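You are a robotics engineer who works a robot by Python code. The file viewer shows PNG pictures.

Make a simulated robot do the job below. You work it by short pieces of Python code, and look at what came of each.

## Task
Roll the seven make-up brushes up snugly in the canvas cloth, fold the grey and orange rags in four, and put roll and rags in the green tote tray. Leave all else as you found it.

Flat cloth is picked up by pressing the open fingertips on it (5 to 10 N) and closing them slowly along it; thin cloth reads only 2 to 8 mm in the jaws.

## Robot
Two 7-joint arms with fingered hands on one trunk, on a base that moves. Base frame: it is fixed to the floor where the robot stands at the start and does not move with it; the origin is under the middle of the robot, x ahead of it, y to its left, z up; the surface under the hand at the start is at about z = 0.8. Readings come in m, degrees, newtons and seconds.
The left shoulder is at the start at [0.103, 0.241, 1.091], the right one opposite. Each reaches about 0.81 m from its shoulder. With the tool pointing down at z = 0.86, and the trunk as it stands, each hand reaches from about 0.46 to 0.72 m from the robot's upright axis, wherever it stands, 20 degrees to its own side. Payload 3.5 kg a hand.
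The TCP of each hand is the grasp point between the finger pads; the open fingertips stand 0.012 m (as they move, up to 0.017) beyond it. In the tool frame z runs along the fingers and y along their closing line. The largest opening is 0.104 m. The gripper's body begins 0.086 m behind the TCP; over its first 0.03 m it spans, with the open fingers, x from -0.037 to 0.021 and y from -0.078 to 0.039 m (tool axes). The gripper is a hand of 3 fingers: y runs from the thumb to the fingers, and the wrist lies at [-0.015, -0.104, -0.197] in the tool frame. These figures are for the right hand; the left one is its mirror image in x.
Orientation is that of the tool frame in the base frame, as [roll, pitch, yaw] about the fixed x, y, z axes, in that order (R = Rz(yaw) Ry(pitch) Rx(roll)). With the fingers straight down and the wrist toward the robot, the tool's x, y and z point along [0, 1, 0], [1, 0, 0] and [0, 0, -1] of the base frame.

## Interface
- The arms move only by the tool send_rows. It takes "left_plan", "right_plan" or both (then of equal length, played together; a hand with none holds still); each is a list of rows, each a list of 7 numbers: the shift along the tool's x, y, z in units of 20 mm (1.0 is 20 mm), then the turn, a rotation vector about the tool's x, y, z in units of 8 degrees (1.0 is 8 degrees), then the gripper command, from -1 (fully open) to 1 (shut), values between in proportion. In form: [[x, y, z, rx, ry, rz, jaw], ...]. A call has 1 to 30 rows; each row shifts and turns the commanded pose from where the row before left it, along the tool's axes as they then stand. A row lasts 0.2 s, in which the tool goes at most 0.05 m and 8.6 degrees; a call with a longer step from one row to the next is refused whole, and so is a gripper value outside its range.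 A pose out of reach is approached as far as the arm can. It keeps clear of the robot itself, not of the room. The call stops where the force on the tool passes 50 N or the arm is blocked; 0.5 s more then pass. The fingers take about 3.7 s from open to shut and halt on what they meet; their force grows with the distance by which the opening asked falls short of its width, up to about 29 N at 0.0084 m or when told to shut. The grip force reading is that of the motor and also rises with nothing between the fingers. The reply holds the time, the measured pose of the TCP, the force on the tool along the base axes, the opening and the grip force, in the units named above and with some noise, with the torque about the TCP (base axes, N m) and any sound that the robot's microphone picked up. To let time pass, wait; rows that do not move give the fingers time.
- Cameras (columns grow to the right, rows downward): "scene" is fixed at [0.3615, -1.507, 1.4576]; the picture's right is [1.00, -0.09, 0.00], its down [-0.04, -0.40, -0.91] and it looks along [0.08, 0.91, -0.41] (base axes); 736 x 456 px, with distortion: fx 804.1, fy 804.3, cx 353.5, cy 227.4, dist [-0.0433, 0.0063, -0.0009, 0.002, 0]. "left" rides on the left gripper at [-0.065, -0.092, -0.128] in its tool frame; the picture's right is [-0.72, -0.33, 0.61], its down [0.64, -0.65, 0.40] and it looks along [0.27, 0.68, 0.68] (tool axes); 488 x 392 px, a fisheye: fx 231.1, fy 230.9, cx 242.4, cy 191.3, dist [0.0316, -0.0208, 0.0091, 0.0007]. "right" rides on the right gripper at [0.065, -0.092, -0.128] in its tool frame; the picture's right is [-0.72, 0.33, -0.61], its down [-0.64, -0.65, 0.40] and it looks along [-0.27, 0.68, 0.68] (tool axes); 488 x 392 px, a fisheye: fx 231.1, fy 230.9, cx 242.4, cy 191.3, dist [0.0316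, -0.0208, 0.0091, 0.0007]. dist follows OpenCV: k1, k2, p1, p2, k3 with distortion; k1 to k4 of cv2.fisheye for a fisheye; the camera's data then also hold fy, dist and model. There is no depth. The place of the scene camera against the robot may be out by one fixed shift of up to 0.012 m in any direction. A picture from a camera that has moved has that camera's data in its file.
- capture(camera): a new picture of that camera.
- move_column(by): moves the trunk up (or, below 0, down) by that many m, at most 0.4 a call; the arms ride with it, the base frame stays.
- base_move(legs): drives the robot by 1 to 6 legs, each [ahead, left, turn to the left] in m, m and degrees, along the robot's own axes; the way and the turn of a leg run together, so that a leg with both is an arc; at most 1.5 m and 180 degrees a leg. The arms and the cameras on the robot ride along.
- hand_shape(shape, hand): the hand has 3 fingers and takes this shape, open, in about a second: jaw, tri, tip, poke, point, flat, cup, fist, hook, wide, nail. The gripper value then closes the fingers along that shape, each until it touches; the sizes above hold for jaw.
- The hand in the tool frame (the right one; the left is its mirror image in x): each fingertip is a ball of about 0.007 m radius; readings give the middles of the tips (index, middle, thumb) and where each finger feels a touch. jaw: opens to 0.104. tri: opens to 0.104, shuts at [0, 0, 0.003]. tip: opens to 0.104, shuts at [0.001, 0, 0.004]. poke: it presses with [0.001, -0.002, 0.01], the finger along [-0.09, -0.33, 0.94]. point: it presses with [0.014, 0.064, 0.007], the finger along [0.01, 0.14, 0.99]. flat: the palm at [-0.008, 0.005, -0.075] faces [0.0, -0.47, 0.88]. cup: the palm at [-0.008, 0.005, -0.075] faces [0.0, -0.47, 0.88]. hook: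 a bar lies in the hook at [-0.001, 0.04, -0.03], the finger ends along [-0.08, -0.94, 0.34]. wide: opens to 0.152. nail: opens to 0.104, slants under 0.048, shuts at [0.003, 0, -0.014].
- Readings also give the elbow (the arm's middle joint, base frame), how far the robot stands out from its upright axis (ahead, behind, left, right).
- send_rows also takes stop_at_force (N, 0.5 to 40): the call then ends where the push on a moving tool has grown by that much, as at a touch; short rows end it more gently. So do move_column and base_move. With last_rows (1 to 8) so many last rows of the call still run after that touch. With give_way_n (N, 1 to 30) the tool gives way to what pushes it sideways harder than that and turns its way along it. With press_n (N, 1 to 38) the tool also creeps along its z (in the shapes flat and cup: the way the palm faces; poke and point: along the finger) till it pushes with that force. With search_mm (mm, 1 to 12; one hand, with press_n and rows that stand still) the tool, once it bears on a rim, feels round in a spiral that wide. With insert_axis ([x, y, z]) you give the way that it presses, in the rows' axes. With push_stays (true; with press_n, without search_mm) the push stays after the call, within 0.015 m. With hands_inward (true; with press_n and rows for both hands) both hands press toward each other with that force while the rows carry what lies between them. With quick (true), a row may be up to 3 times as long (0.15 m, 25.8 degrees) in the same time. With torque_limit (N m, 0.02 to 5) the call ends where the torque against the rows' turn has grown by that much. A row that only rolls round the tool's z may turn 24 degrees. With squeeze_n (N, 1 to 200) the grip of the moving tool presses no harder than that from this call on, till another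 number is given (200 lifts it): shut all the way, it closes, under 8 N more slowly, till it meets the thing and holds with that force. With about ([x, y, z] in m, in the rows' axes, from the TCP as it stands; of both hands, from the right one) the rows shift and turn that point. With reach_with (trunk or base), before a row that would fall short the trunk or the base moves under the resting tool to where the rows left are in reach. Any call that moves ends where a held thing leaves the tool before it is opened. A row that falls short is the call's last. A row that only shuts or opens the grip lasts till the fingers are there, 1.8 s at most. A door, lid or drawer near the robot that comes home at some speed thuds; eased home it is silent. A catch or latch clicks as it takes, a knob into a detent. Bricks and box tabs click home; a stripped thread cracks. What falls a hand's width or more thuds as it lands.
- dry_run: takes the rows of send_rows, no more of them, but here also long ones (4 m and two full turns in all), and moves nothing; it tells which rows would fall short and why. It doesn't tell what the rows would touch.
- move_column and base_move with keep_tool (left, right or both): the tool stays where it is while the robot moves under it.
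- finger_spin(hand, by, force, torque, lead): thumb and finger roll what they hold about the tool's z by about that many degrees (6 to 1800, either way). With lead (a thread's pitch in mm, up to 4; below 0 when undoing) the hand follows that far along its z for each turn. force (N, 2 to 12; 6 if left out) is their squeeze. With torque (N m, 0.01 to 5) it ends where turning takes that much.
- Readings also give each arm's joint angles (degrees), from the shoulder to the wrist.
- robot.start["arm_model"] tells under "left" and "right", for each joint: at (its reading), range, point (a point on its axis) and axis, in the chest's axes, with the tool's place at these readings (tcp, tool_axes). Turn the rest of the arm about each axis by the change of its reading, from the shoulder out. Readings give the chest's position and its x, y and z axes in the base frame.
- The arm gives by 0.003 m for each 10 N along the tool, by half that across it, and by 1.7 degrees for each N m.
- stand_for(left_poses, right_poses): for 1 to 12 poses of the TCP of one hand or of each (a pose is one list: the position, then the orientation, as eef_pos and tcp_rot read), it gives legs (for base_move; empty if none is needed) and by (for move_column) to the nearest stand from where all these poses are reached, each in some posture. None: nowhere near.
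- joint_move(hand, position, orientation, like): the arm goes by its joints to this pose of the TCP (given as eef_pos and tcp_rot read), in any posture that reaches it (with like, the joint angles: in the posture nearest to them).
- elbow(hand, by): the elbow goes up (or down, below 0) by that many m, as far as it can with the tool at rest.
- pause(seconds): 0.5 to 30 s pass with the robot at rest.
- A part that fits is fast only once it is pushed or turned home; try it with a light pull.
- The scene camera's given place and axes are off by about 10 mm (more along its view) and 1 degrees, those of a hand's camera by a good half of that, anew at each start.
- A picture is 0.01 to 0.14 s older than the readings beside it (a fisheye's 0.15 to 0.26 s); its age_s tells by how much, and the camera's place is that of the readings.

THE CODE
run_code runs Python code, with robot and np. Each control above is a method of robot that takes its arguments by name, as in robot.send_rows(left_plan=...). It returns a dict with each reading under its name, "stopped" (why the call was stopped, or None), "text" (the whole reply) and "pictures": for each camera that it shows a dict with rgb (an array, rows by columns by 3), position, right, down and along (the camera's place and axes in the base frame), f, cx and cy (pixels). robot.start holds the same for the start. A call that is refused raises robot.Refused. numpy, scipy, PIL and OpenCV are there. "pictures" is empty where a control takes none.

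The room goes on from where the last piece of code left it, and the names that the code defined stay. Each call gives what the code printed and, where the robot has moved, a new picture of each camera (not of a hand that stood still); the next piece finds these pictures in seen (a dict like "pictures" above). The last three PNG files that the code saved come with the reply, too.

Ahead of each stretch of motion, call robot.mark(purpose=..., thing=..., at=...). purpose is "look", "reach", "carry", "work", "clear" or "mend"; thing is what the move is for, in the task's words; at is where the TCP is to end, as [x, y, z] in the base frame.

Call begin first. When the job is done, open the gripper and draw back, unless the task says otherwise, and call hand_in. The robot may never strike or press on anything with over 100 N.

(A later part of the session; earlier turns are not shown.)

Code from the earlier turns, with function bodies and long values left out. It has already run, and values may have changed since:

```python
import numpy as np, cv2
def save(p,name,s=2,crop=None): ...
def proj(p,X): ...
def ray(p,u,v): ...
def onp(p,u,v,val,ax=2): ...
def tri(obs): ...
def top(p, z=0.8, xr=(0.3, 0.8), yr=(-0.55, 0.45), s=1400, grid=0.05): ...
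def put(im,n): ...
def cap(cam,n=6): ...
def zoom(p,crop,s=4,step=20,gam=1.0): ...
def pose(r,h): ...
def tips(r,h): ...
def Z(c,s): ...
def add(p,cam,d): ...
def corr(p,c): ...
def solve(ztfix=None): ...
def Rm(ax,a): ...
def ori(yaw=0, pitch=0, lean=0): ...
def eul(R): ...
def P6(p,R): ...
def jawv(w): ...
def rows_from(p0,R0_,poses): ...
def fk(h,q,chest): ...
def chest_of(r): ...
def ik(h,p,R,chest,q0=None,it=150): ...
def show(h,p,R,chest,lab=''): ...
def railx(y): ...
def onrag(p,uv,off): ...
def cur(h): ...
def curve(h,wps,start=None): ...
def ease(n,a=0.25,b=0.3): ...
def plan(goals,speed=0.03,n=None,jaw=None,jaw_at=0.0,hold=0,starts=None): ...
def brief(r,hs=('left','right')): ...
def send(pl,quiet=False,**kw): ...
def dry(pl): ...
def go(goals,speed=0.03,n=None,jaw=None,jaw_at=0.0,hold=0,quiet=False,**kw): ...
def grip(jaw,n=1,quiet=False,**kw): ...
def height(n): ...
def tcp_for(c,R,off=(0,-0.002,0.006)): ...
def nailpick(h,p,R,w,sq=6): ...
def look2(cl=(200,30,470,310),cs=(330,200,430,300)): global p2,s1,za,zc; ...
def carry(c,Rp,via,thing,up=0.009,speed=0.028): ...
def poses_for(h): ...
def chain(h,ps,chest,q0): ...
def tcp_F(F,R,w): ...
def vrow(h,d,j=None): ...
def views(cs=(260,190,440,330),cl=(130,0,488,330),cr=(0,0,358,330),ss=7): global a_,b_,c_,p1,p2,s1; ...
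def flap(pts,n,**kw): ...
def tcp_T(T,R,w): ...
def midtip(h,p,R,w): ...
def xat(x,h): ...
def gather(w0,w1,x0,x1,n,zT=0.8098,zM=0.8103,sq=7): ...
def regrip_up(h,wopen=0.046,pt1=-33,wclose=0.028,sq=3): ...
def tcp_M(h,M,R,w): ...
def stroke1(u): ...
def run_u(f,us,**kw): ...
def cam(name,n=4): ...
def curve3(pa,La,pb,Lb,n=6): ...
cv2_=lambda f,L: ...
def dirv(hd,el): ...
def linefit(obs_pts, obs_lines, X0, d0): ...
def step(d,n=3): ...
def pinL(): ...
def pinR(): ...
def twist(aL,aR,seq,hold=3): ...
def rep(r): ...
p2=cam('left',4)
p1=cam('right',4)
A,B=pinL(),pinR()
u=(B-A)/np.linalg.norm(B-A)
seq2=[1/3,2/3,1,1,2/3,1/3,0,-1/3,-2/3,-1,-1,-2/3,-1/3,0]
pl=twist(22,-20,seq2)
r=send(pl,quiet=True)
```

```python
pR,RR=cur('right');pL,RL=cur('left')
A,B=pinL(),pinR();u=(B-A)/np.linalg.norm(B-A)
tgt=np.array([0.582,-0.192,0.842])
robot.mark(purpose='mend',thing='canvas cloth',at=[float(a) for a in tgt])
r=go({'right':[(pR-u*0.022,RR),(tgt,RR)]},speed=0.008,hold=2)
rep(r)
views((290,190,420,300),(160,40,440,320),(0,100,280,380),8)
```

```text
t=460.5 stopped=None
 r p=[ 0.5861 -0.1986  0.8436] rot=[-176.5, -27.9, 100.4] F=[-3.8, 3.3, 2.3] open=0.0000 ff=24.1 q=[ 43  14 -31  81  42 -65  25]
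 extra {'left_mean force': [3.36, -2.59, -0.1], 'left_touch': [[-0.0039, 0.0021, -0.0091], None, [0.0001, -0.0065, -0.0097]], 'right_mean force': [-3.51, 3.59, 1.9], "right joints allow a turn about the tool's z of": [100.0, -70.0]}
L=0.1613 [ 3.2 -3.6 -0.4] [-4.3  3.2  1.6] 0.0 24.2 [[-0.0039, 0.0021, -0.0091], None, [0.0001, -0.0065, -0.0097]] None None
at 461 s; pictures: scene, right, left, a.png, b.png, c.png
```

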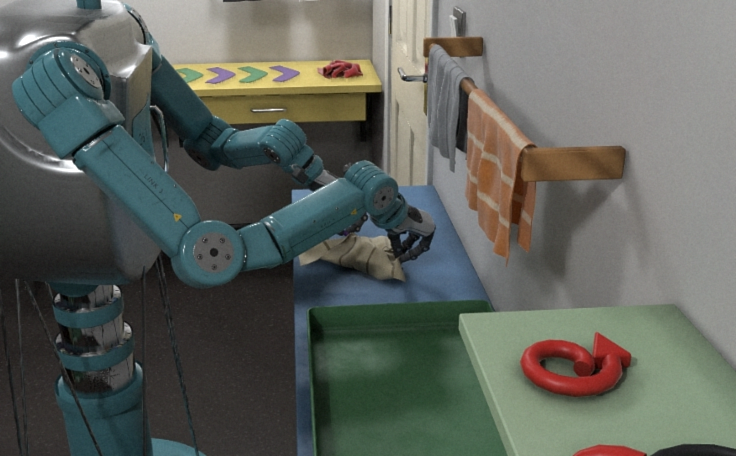

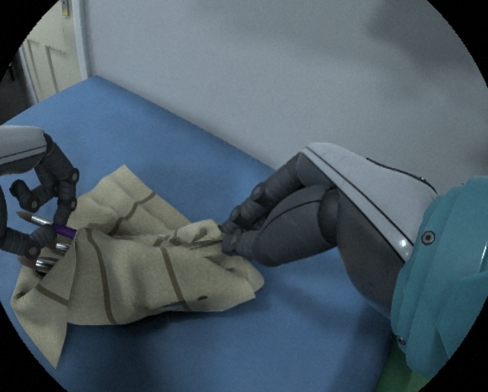

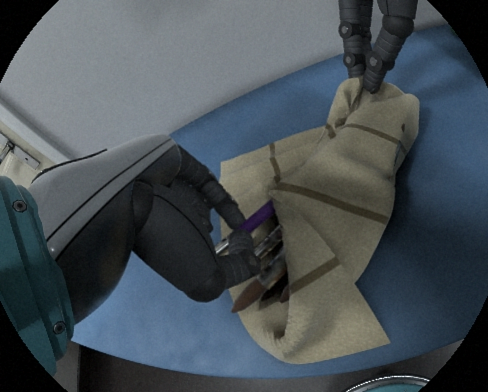

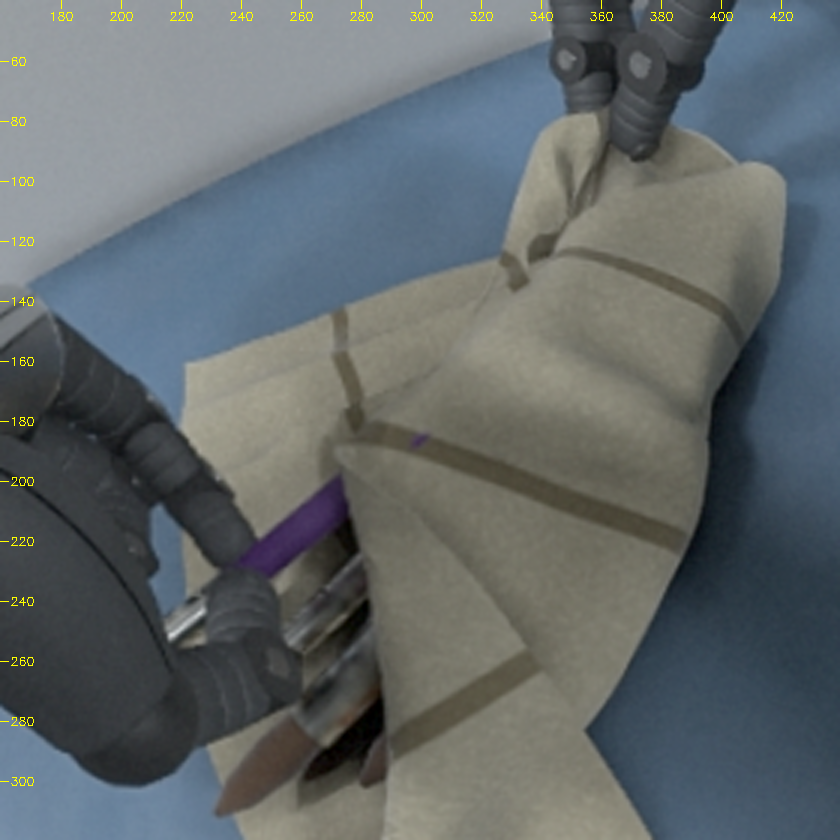

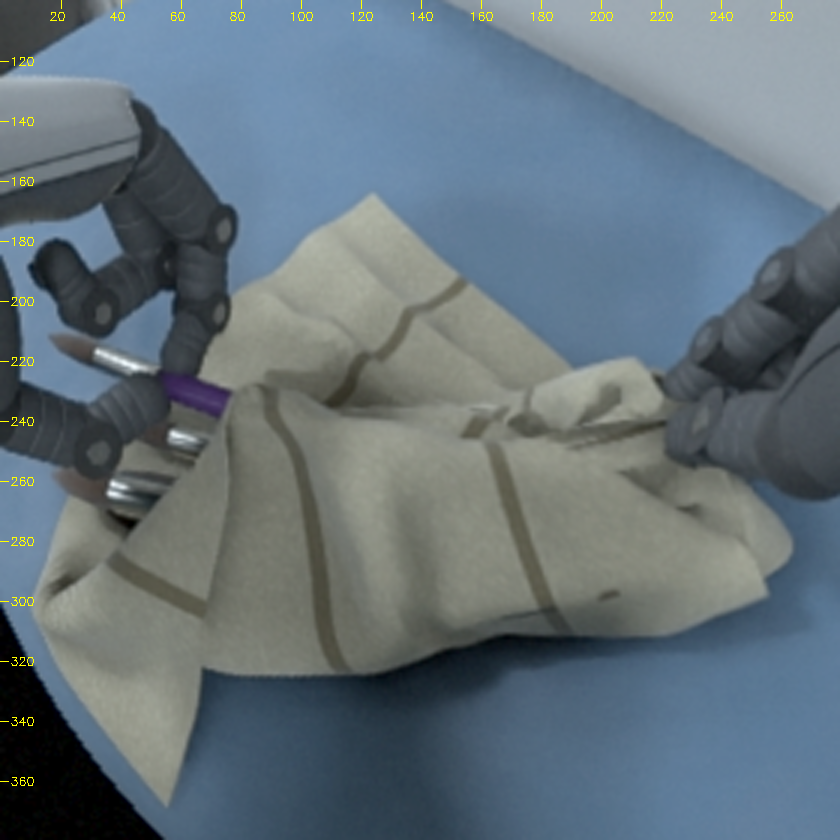

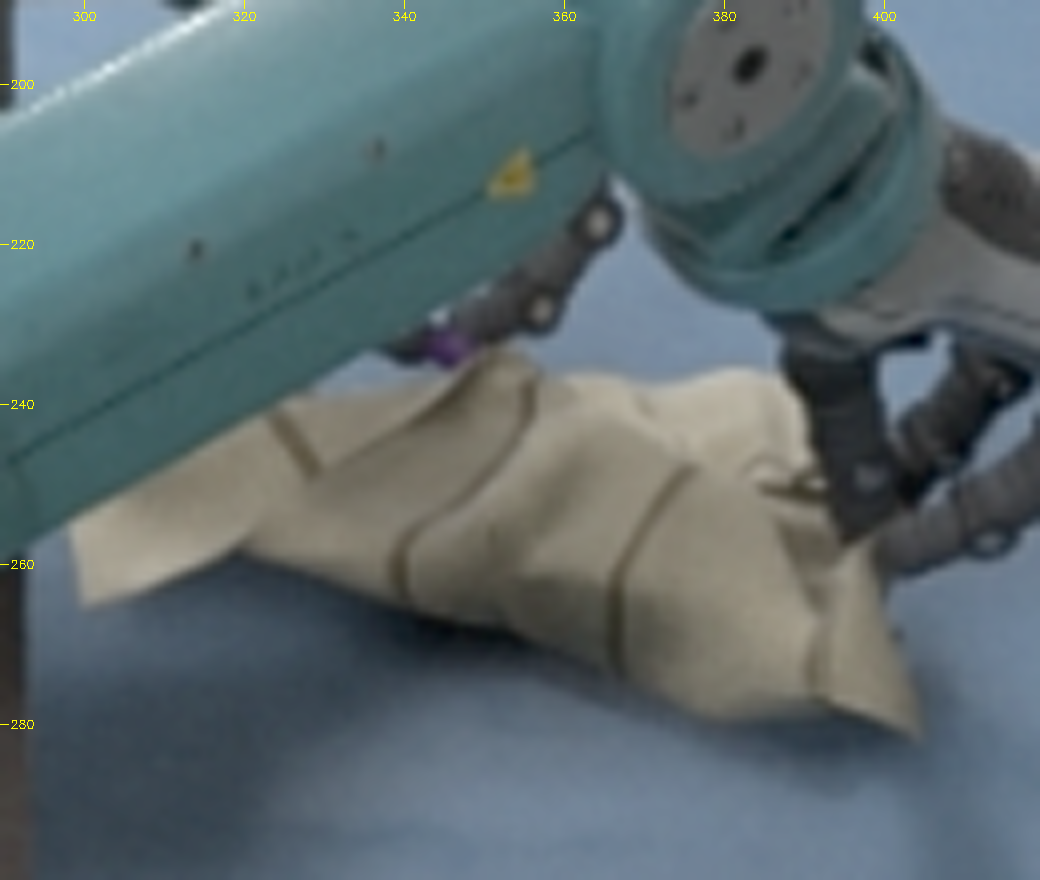

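```python
pR,RR=cur('right')
robot.mark(purpose='clear',thing='canvas cloth',at=[0.575,-0.235,0.885])
rows=[vrow('right',[-0.004,0.005,0])]+[[0,0,0,0,0,0,jawv(0.03)]]
r=send({'right_plan':rows},quiet=True,squeeze_n=12) if False else send({'right_plan':rows},quiet=True)
print(r['right_opening'])
pR,RR=cur('right')
r=go({'right':[(pR+[0,-0.012,0.025],RR),(np.array([0.575,-0.24,0.89]),ori(12,3,-20))]},speed=0.015,hold=2)
rep(r)
views((290,190,420,300),(160,40,440,320),(0,100,280,380),8)
```

```text
0.03
t=464.3 stopped=None
 r p=[ 0.5742 -0.2403  0.8894] rot=[-176.8, -20.4, 100.9] F=[0.7, 0.7, 0.4] open=0.0300 ff=0.0 q=[ 45  20 -31  93  40 -76  29]
 extra {'left_mean force': [0.24, 0.25, 0.23], 'left_touch': [[-0.0012, 0.0009, -0.008], None, [-0.0003, -0.0065, -0.0096]], 'right_mean force': [0.58, 0.84, 0.86], "right joints allow a turn about the tool's z of": [120.0, -90.0]}
L=0.2010 [ 0.1 -0.7 -0.1] [-0.2  0.4  0.6] 0.0 24.8 [[-0.0012, 0.0009, -0.008], None, [-0.0003, -0.0065, -0.0096]] None None
at 464 s; pictures: scene, right, a.png, b.png, c.png
```

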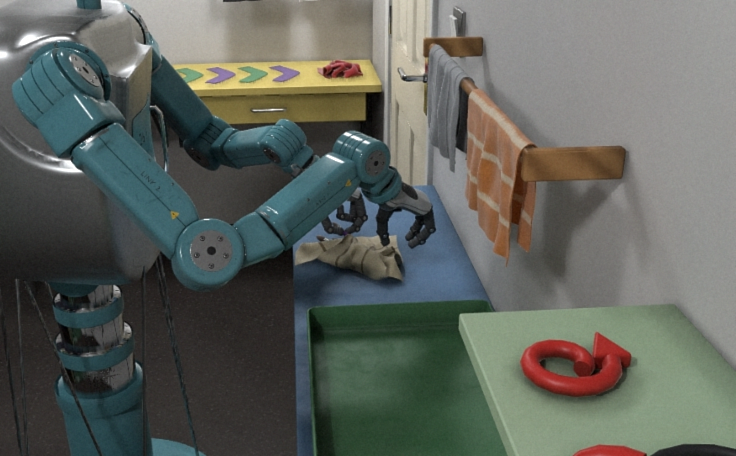

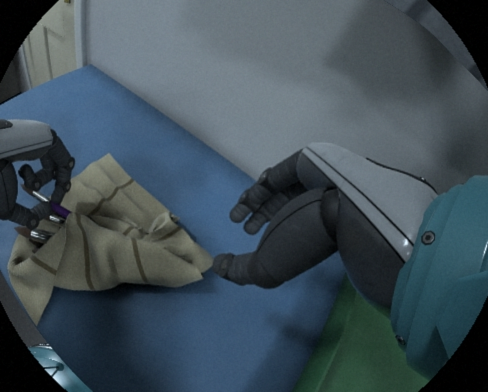

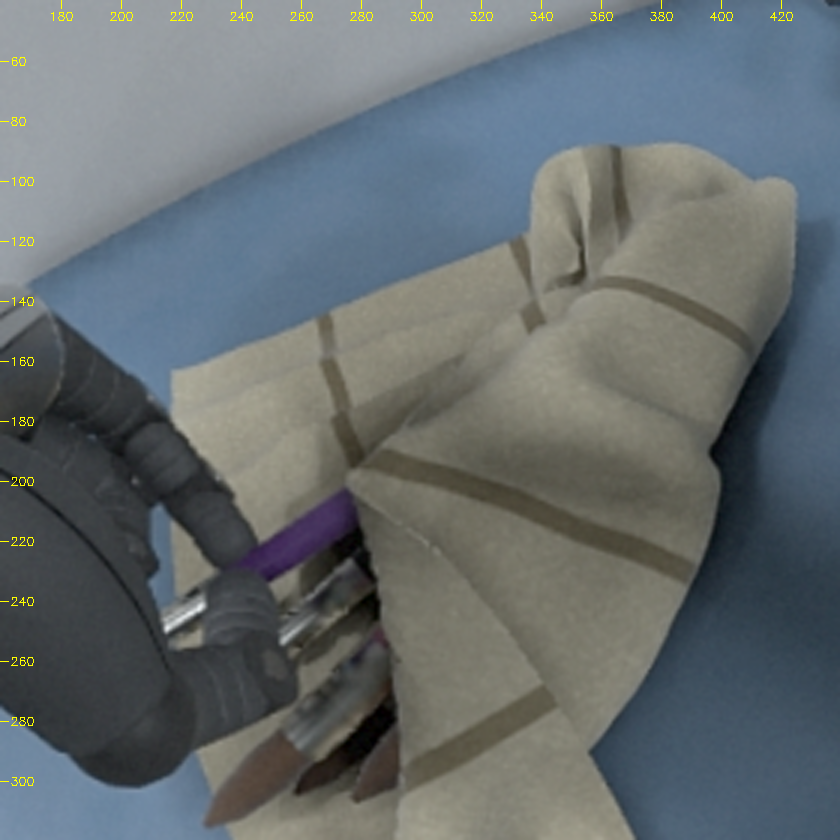

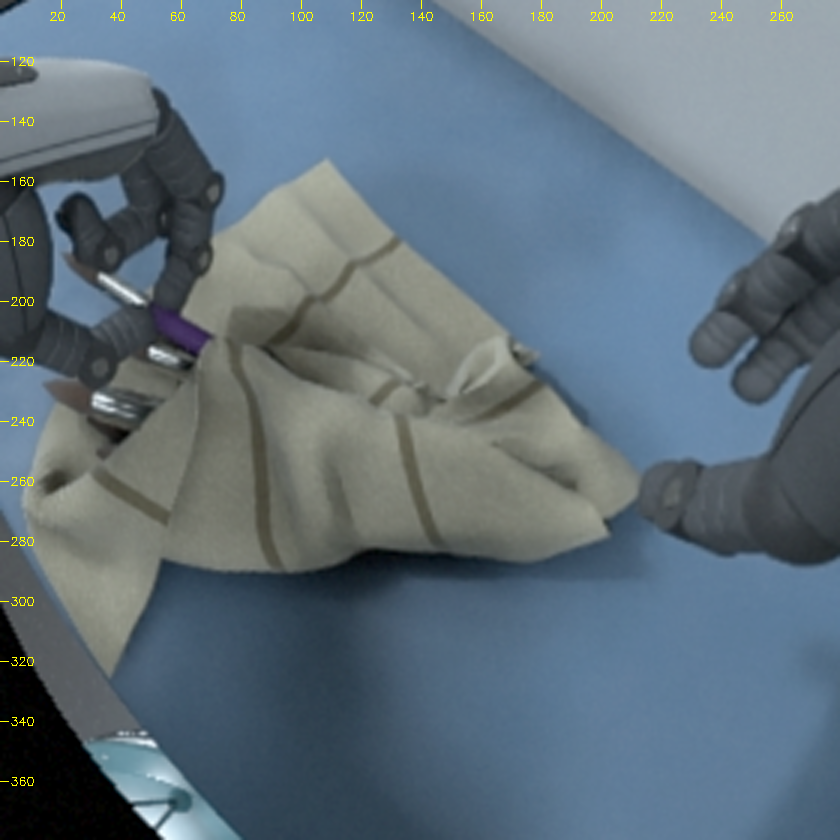

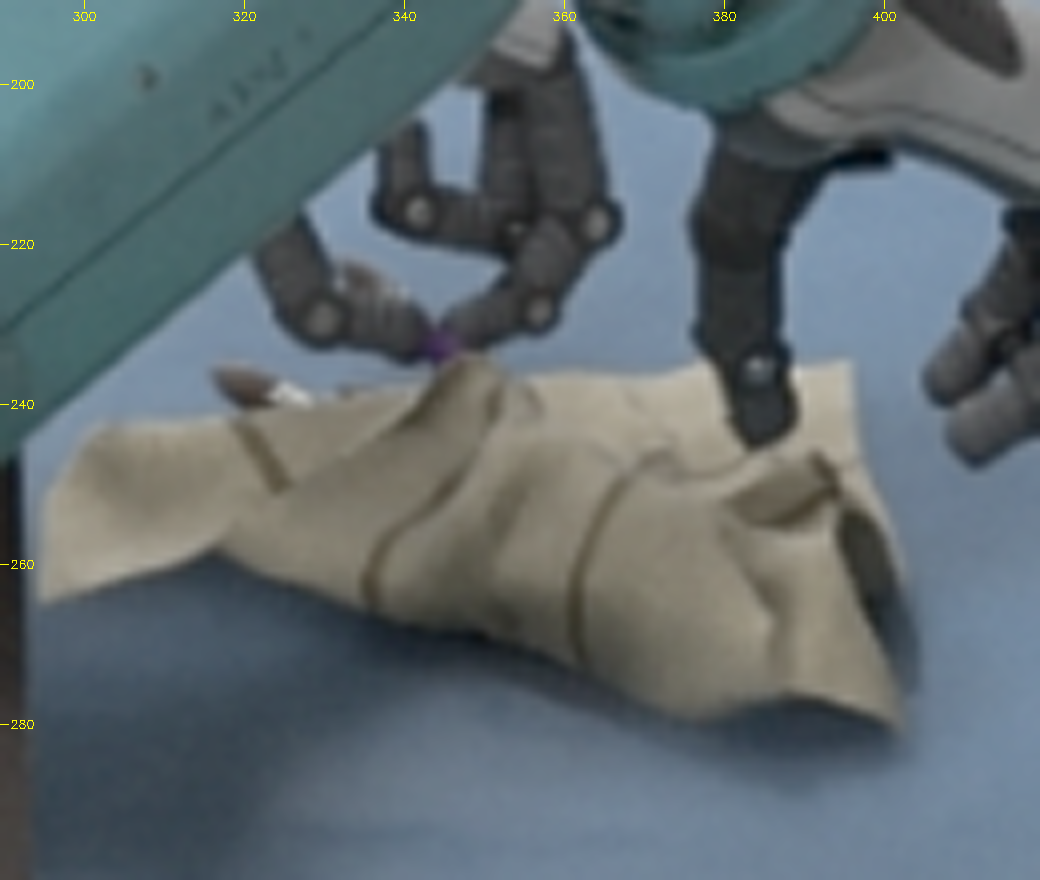

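```python
p2=cam('left',4);p1=cam('right',4)
put(zoom(p2,(305,70,435,200),8,gam=0.7),'a.png');put(zoom(p1,(90,175,220,305),8,gam=0.7),'b.png')
put(np.hstack([top(p2,0.81,(0.36,0.70),(-0.32,0.06),2000),top(p1,0.81,(0.36,0.70),(-0.32,0.06),2000)]),'c.png')
```

```text
at 464 s; pictures: a.png, b.png, c.png
```

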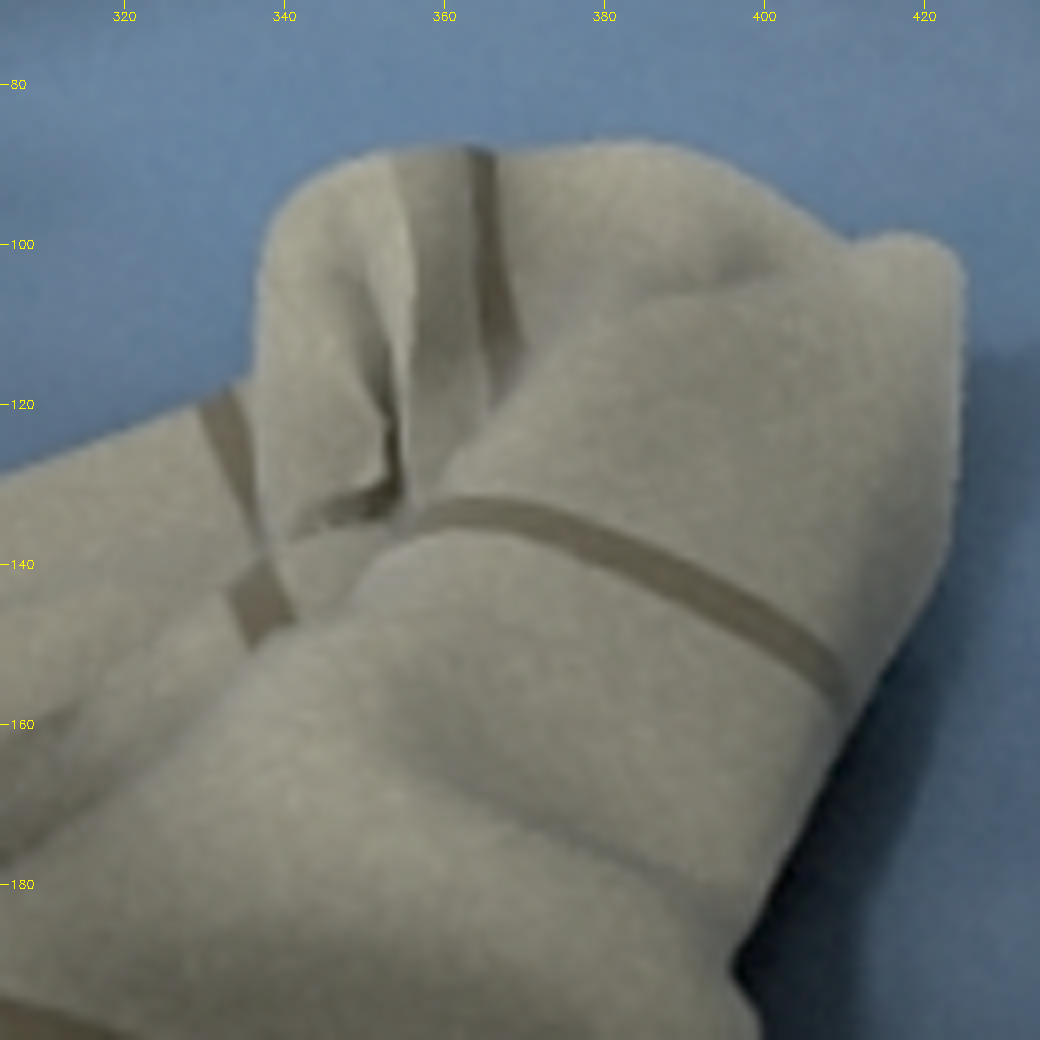

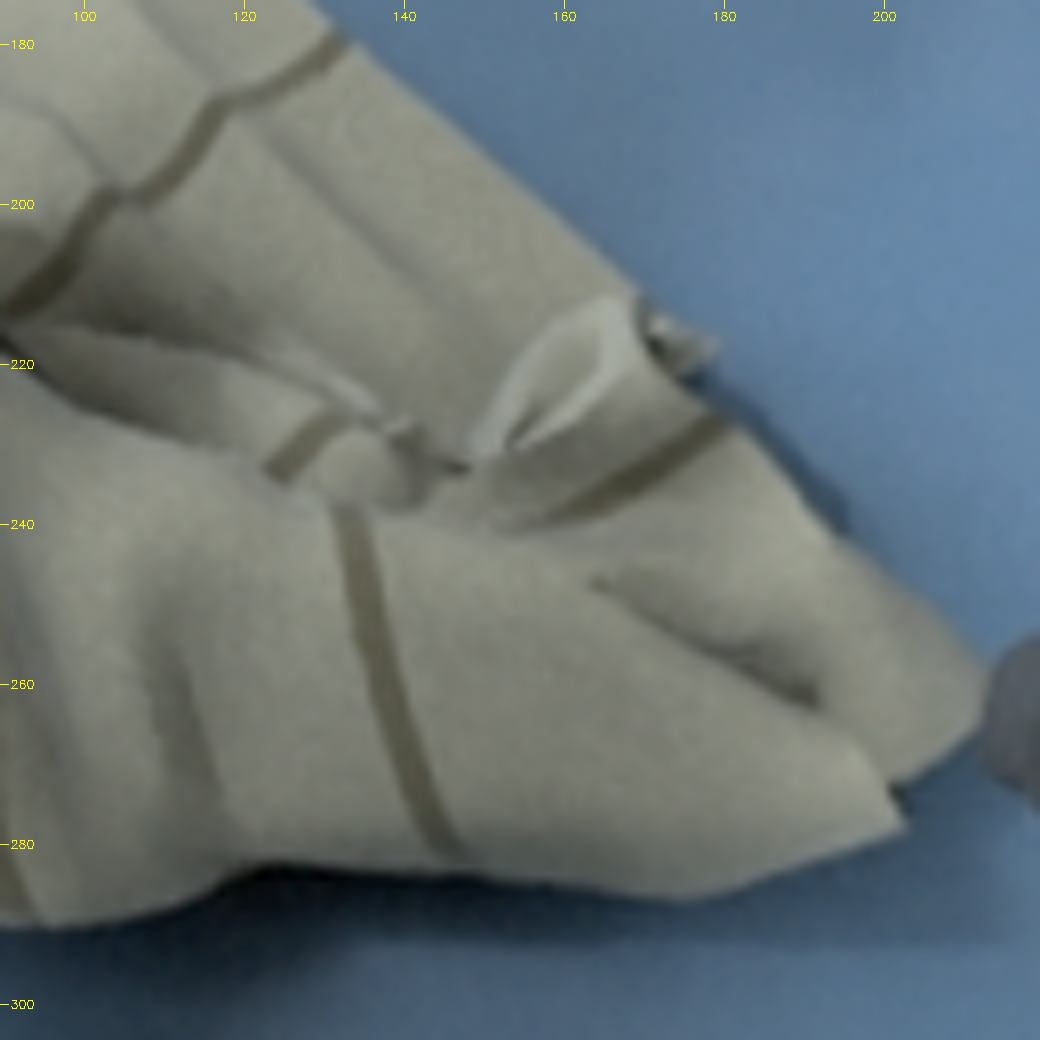

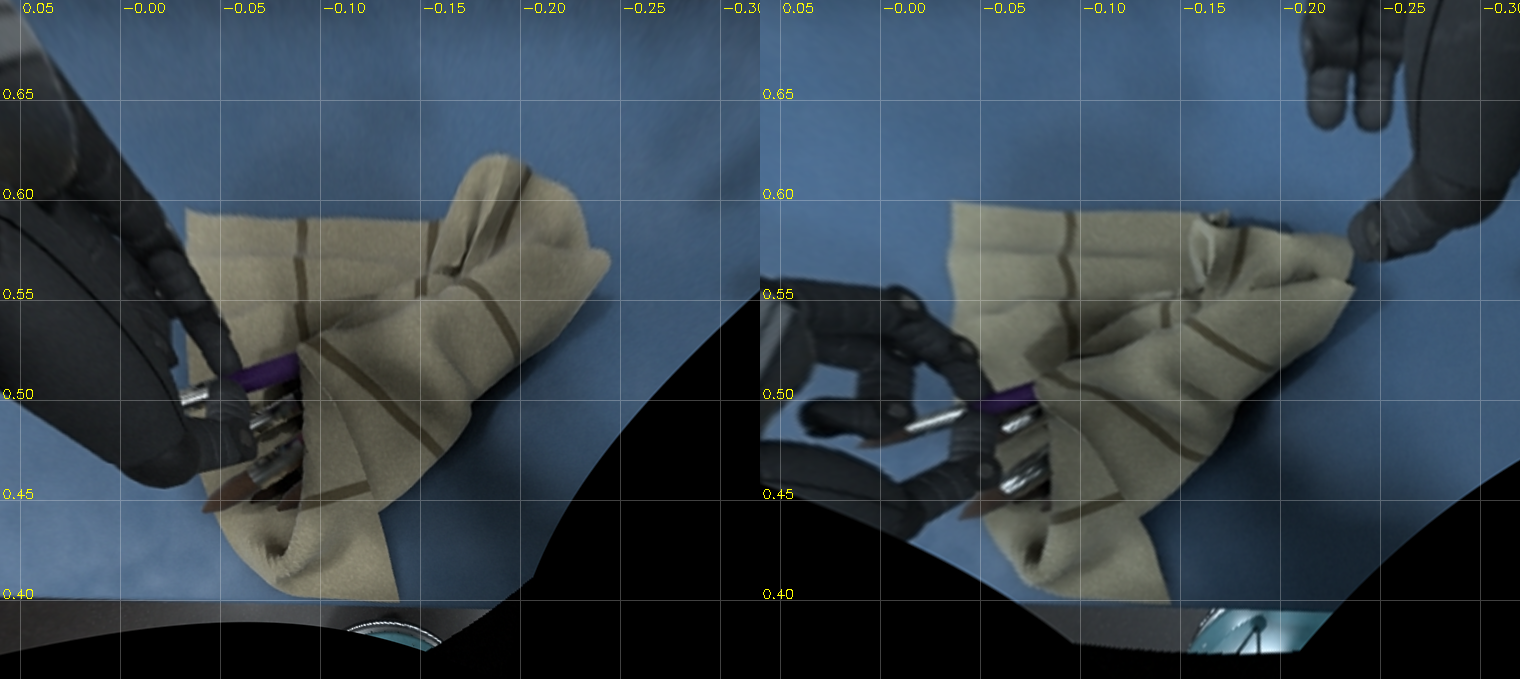

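```python
s1=cam('scene',4)
put(zoom(s1,(340,225,420,295),14,gam=0.7),'a.png')
print('flap stripe top',tri([(p2,357,134),(p1,133,238)]))
print('tail r stripe far',tri([(p2,364.5,88),(p1,179.5,227),(s1,391.5,246)]))
print('tail r stripe near',tri([(p2,368,117),(p1,158,239)]))
print('mid stripe',tri([(p2,339,148),(p1,124,234)]),tri([(p2,336,141),(p1,131,227)]))
print('dimple',tri([(p2,353,131),(p1,147,233)]))
for uv in [(402,281),(388,276),(379,280)]:
    print(uv,tri([(s1,*uv),(p1,203,278)]),tri([(s1,*uv),(p1,213,261)]),tri([(s1,*uv),(p1,176,287)]))
print('stripe bottom',tri([(s1,362.5,272),(p1,145,281)]))
print(pinL(),cur('left'))
```

```text
flap stripe top (array([ 0.5344, -0.1632,  0.8368]), [array([0.6, 0.3]), array([-0. , -0.5])])
tail r stripe far (array([ 0.5704, -0.1885,  0.8475]), [array([ 0.8, -3.7]), array([-2.2, -2.4]), array([-0.6,  1.9])])
tail r stripe near (array([ 0.5524, -0.1798,  0.8309]), [array([0.6, 0.3]), array([-0. , -0.5])])
mid stripe (array([ 0.5338, -0.1493,  0.8291]), [array([2.5, 1.2]), array([-0.2, -2. ])]) (array([ 0.544 , -0.1491,  0.8275]), [array([1. , 0.5]), array([-0.1, -0.8])])
dimple (array([ 0.5514, -0.1651,  0.8238]), [array([0.2, 0.1]), array([ 0. , -0.2])])
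(402, 281) (array([ 0.5719, -0.2377,  0.8009]), [array([-6.5,  2.1]), array([ 6.8, -8.6])]) (array([ 0.583 , -0.2346,  0.8023]), [array([-0.6,  0.2]), array([ 0.6, -0.9])]) (array([ 0.5606, -0.2221,  0.7924]), [array([-14.1,   2.7]), array([ 15.6, -16.6])])
(388, 276) (array([ 0.5565, -0.2379,  0.8154]), [array([-0.9,  0.3]), array([ 1. , -1.4])]) (array([ 0.5663, -0.2358,  0.8182]), [array([ 4.4, -1.9]), array([-4.7,  6.6])]) (array([ 0.5463, -0.2224,  0.8057]), [array([-7.9,  1.6]), array([  9. , -10.1])])
(379, 280) (array([ 0.5488, -0.238 ,  0.8111]), [array([ 3.7, -1.3]), array([-4. ,  5.3])]) (array([ 0.5581, -0.2365,  0.8151]), [array([ 8.8, -4. ]), array([-9.3, 13.7])]) (array([ 0.5388, -0.2214,  0.7994]), [array([-3.1,  0.6]), array([ 3.5, -4. ])])
stripe bottom (array([ 0.5167, -0.1937,  0.8042]), [array([-0.6,  0.1]), array([ 0.7, -0.8])])
[ 0.4937 -0.064   0.8274] (array([ 0.497 , -0.0644,  0.8195]), array([[-0.2996,  0.9527,  0.0517],
       [ 0.9388,  0.304 , -0.1622],
       [-0.1702, -0.    , -0.9854]]))
at 464 s; pictures: a.png
```

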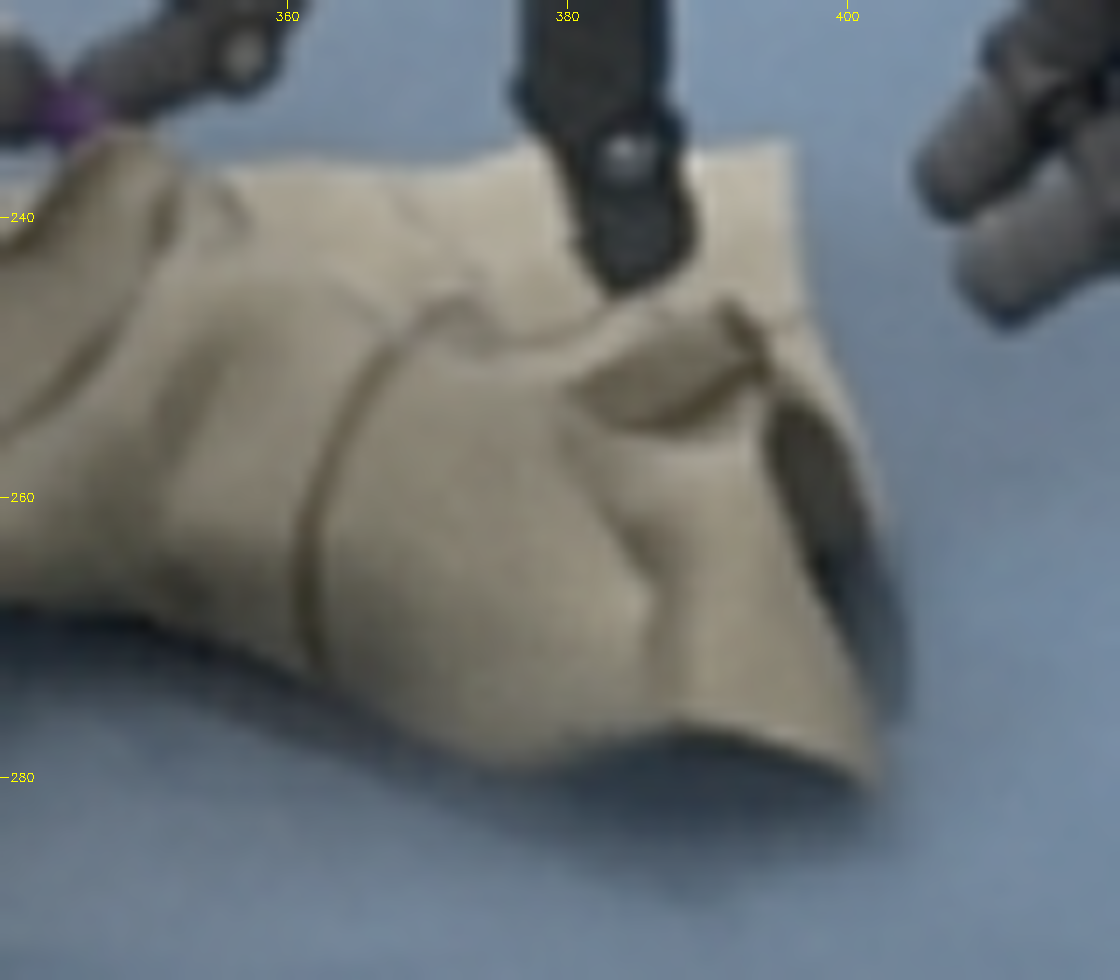

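```python
put(zoom(p2,(200,190,330,320),8,gam=0.7),'a.png');put(zoom(p1,(0,160,120,280),8,gam=0.7),'b.png')
t1=tri([(p2,228,314),(p1,15,228),(s1,316,236)]);t2=tri([(p2,257,284),(p1,31,231.5),(s1,323.5,238)])
print(t1,t2)
d=(t2[0]-t1[0]);d/=np.linalg.norm(d);print(d,t1[0]+0.175*d)
```

```text
(array([ 0.443 , -0.0447,  0.8147]), [array([0.7, 1.5]), array([ 0.3, -0.6]), array([ 0.2, -0.2])]) (array([ 0.4578, -0.0709,  0.8219]), [array([0.1, 3.2]), array([0.4, 0.5]), array([ 1. , -0.5])])
[ 0.4785 -0.8467  0.2325] [ 0.5268 -0.1929  0.8554]
at 464 s; pictures: a.png, b.png
```

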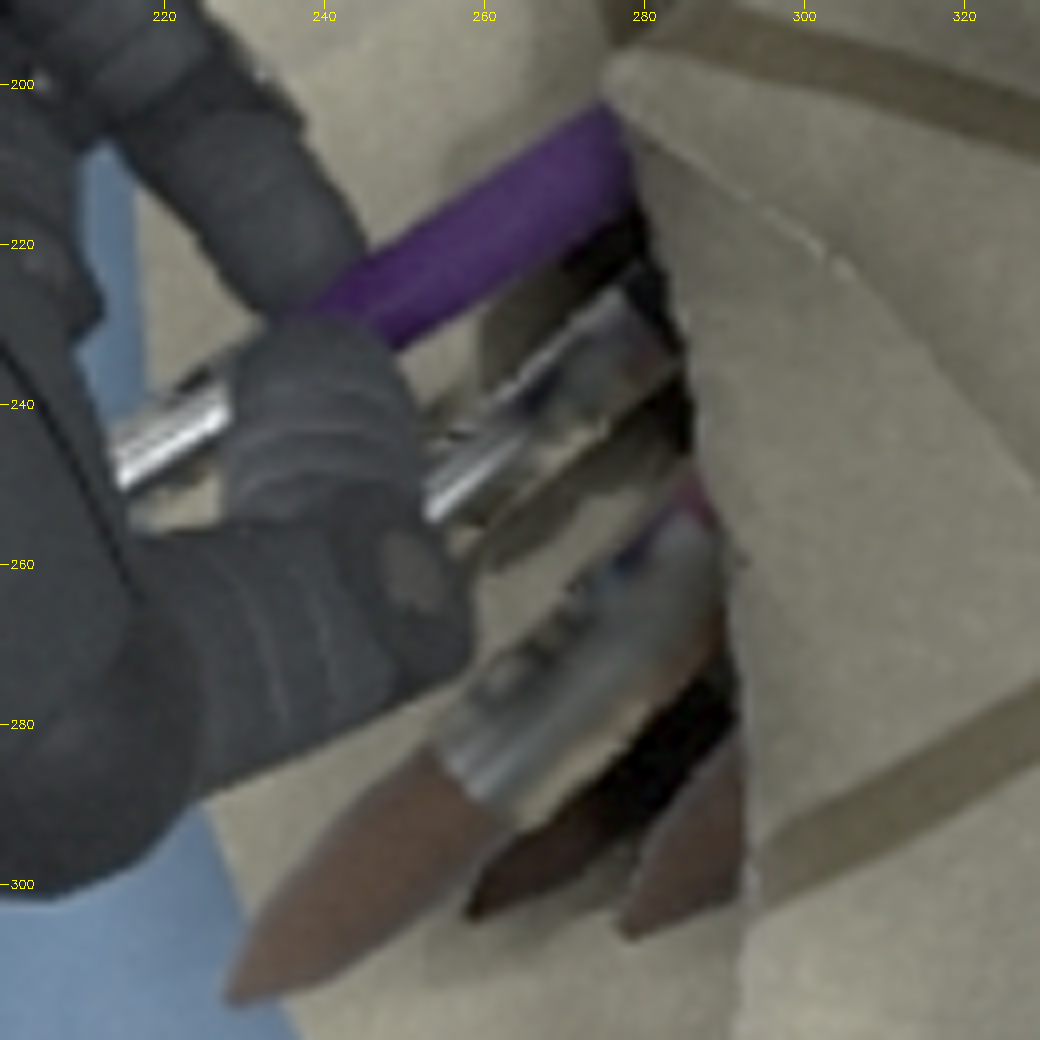

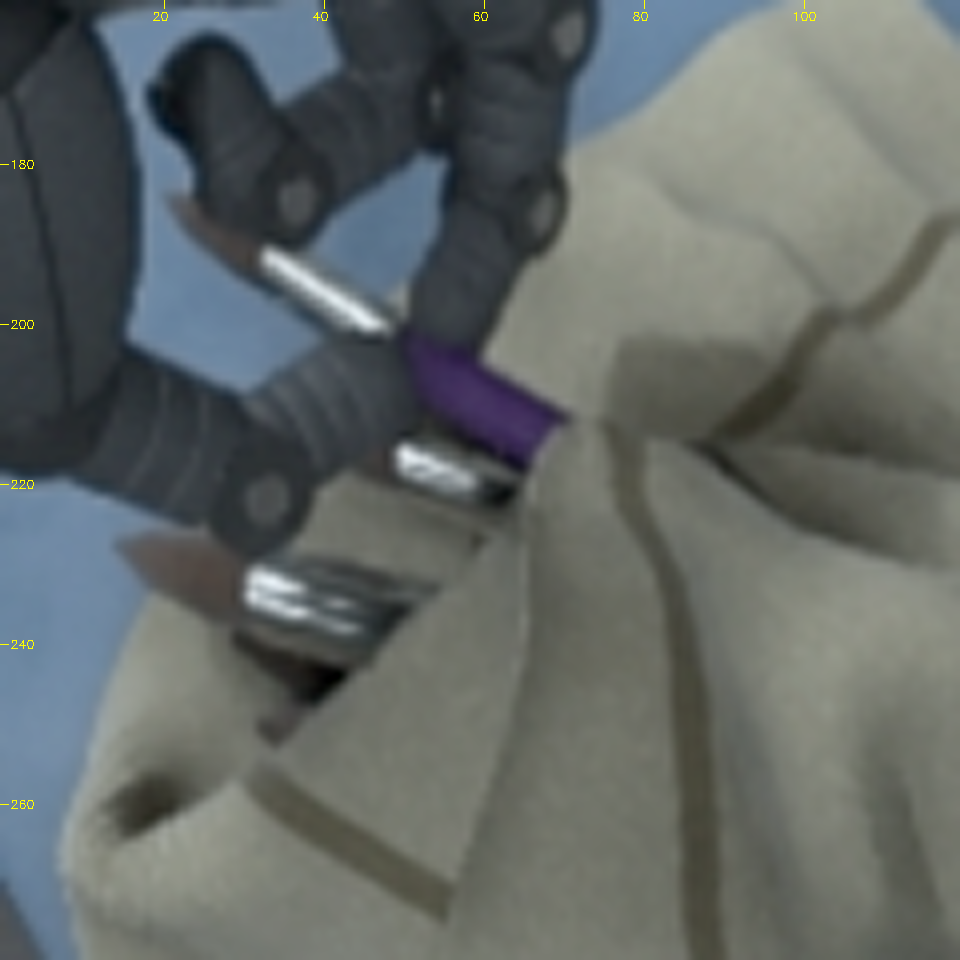

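```python
pL,RL=cur('left')
R1=ori(-2,0,10)
tg=np.array([0.574,-0.064,0.828])
robot.mark(purpose='mend',thing='purple make-up brush',at=[float(a) for a in tg])
pl=plan({'left':[(pL+[0.012,0,0.009],RL),(tg,R1)],'right':[(np.array([0.555,-0.235,0.895]),ori(0,1,-20))]},speed=0.008,hold=2)
print(dry(pl).split('\n')[0])
r=send(pl);rep(r)
views((290,190,440,300),(160,40,460,340),(0,100,280,380),7)
```

```text
19 rows: every row is in reach
left fingertips at the last pose, as now bent (base frame): [[0.58, -0.066, 0.841], [0.573, -0.045, 0.885], [0.563, -0.062, 0.842]]
right fingertips at the last pose, as now bent (base frame): [[0.577, -0.228, 0.893], [0.577, -0.244, 0.887], [0.531, -0.234, 0.893]]
every row is in reach
t=468.2 stopped=None
 l p=[ 0.5743 -0.0639  0.828 ] rot=[-180.0, 9.7, 87.9] F=[0.3, 0.0, -0.4] open=0.0000 ff=24.6 q=[ 48  20 -52  91  21 -70  52]
 r p=[ 0.5549 -0.2348  0.8948] rot=[-178.8, -19.7, 89.6] F=[0.5, 0.5, 1.2] open=0.0300 ff=0.1 q=[ 40  20 -32 104  27 -80  46]
 extra {'left_mean force': [0.43, -0.01, -0.68], 'left_touch': [[-0.0023, 0.0012, -0.009], None, [-0.0016, -0.0066, -0.0099]], 'right_mean force': [0.64, 0.5, 1.16], "left joints allow a turn about the tool's z of": [100.0, -100.0], "right joints allow a turn about the tool's z of": [60.0, -130.0]}
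L=0.1804 [ 0.3 -1.  -1. ] [-0.2  0.1  0.9] 0.0 24.6 [[-0.0023, 0.0012, -0.009], None, [-0.0016, -0.0066, -0.0099]] None None
at 468 s; pictures: scene, right, left, a.png, b.png, c.png
```

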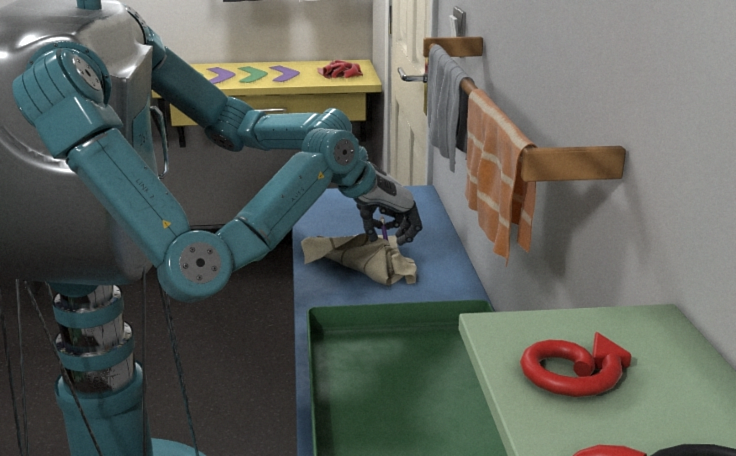

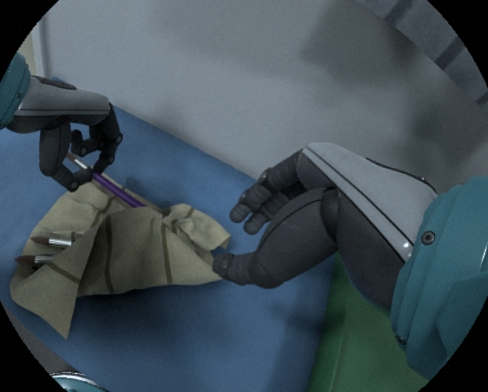

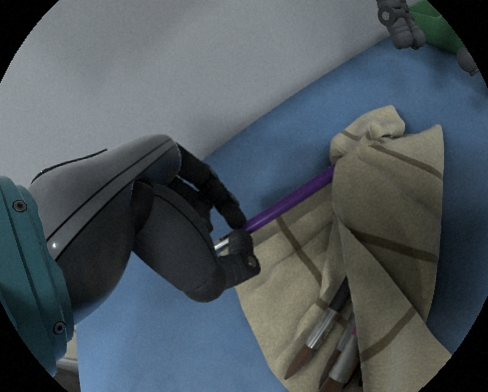

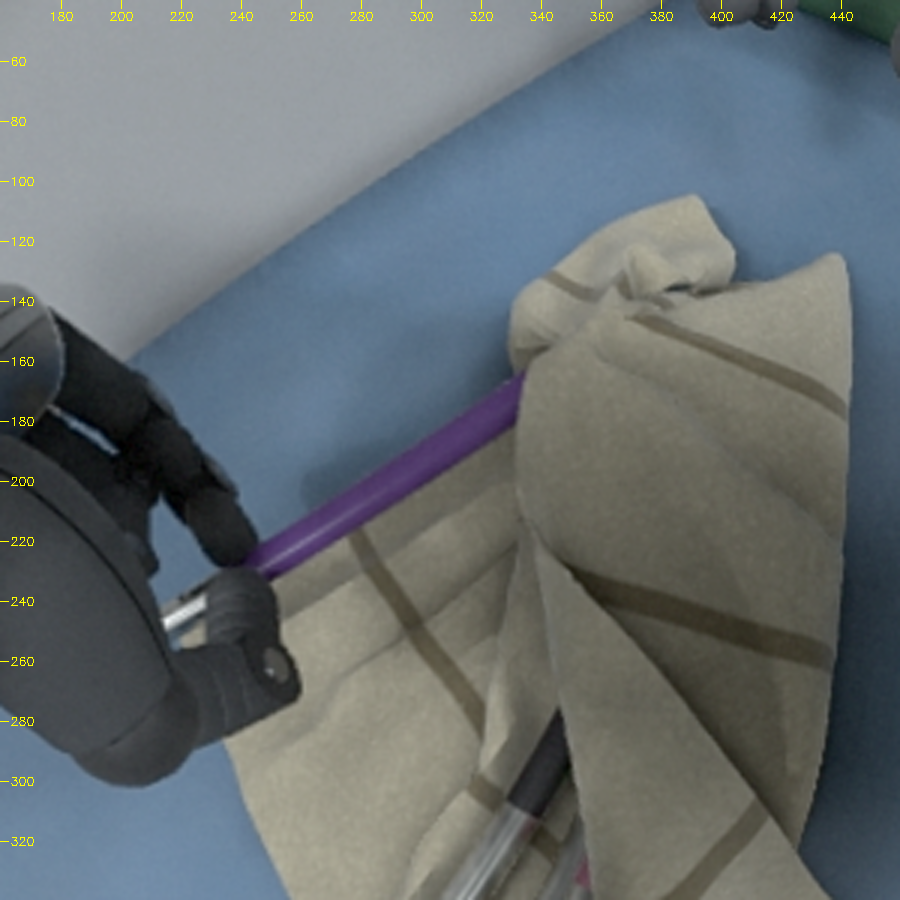

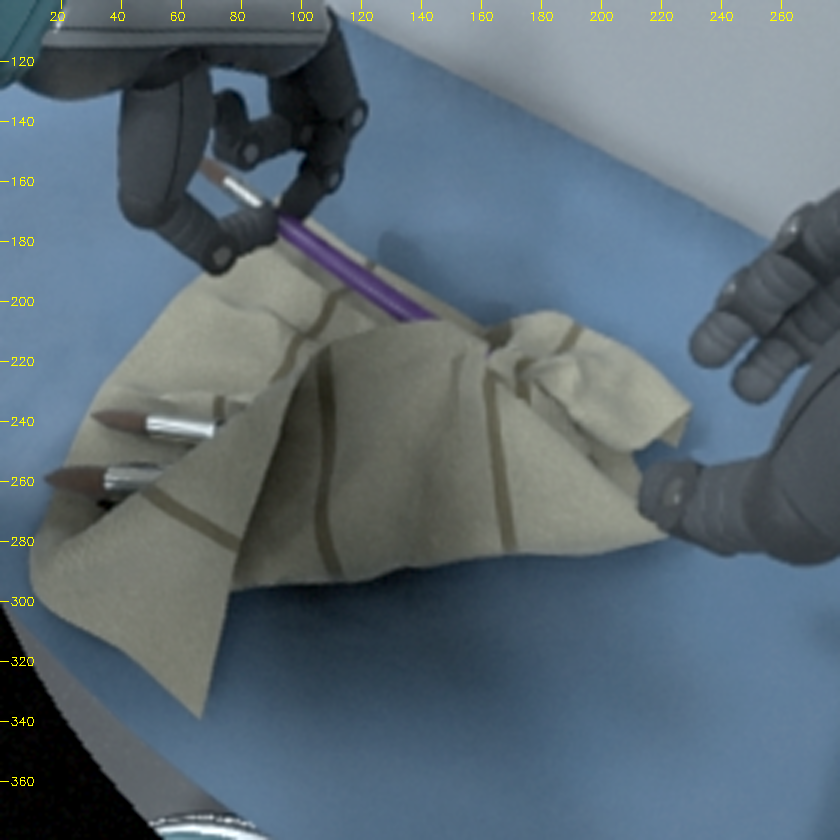

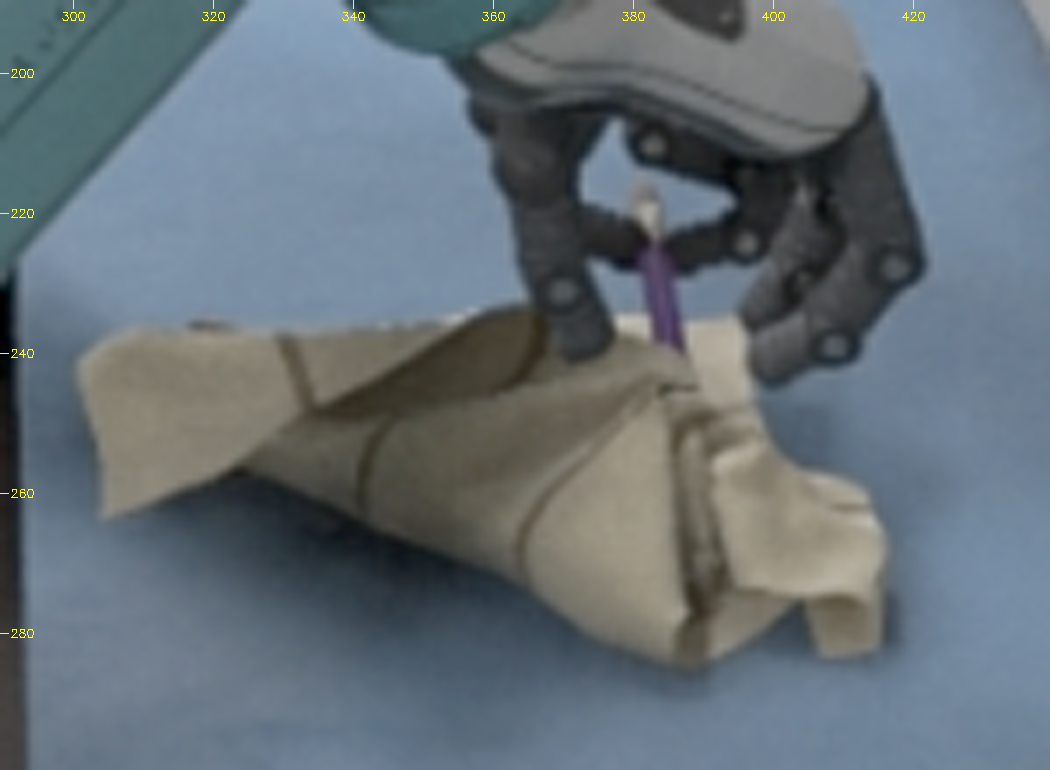

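```python
p2=cam('left',4);p1=cam('right',4);s1=cam('scene',4)
put(np.hstack([zoom(p2,(320,90,450,220),7,gam=0.7),zoom(p1,(120,175,250,305),7,gam=0.7)]),'a.png');put(zoom(s1,(345,225,425,295),13,gam=0.7),'b.png')
put(np.hstack([top(p2,0.815,(0.38,0.68),(-0.30,0.02),2400),top(p1,0.815,(0.38,0.68),(-0.30,0.02),2400)]),'c.png')
print('flap stripe top',tri([(p2,369,144),(p1,162.5,223),(s1,383.5,245)]))
print('flap corner',tri([(p2,438,124),(s1,387,277)]))
print(pinL())
```

```text
flap stripe top (array([ 0.5611, -0.1687,  0.8454]), [array([2.4, 1.7]), array([-0.4, -0.6]), array([ 0.8, -0.3])])
flap corner (array([ 0.5552, -0.2438,  0.8169]), [array([-0.3, -0.3]), array([-0.2,  0. ])])
[ 0.5714 -0.0624  0.8359]
at 468 s; pictures: a.png, b.png, c.png
```

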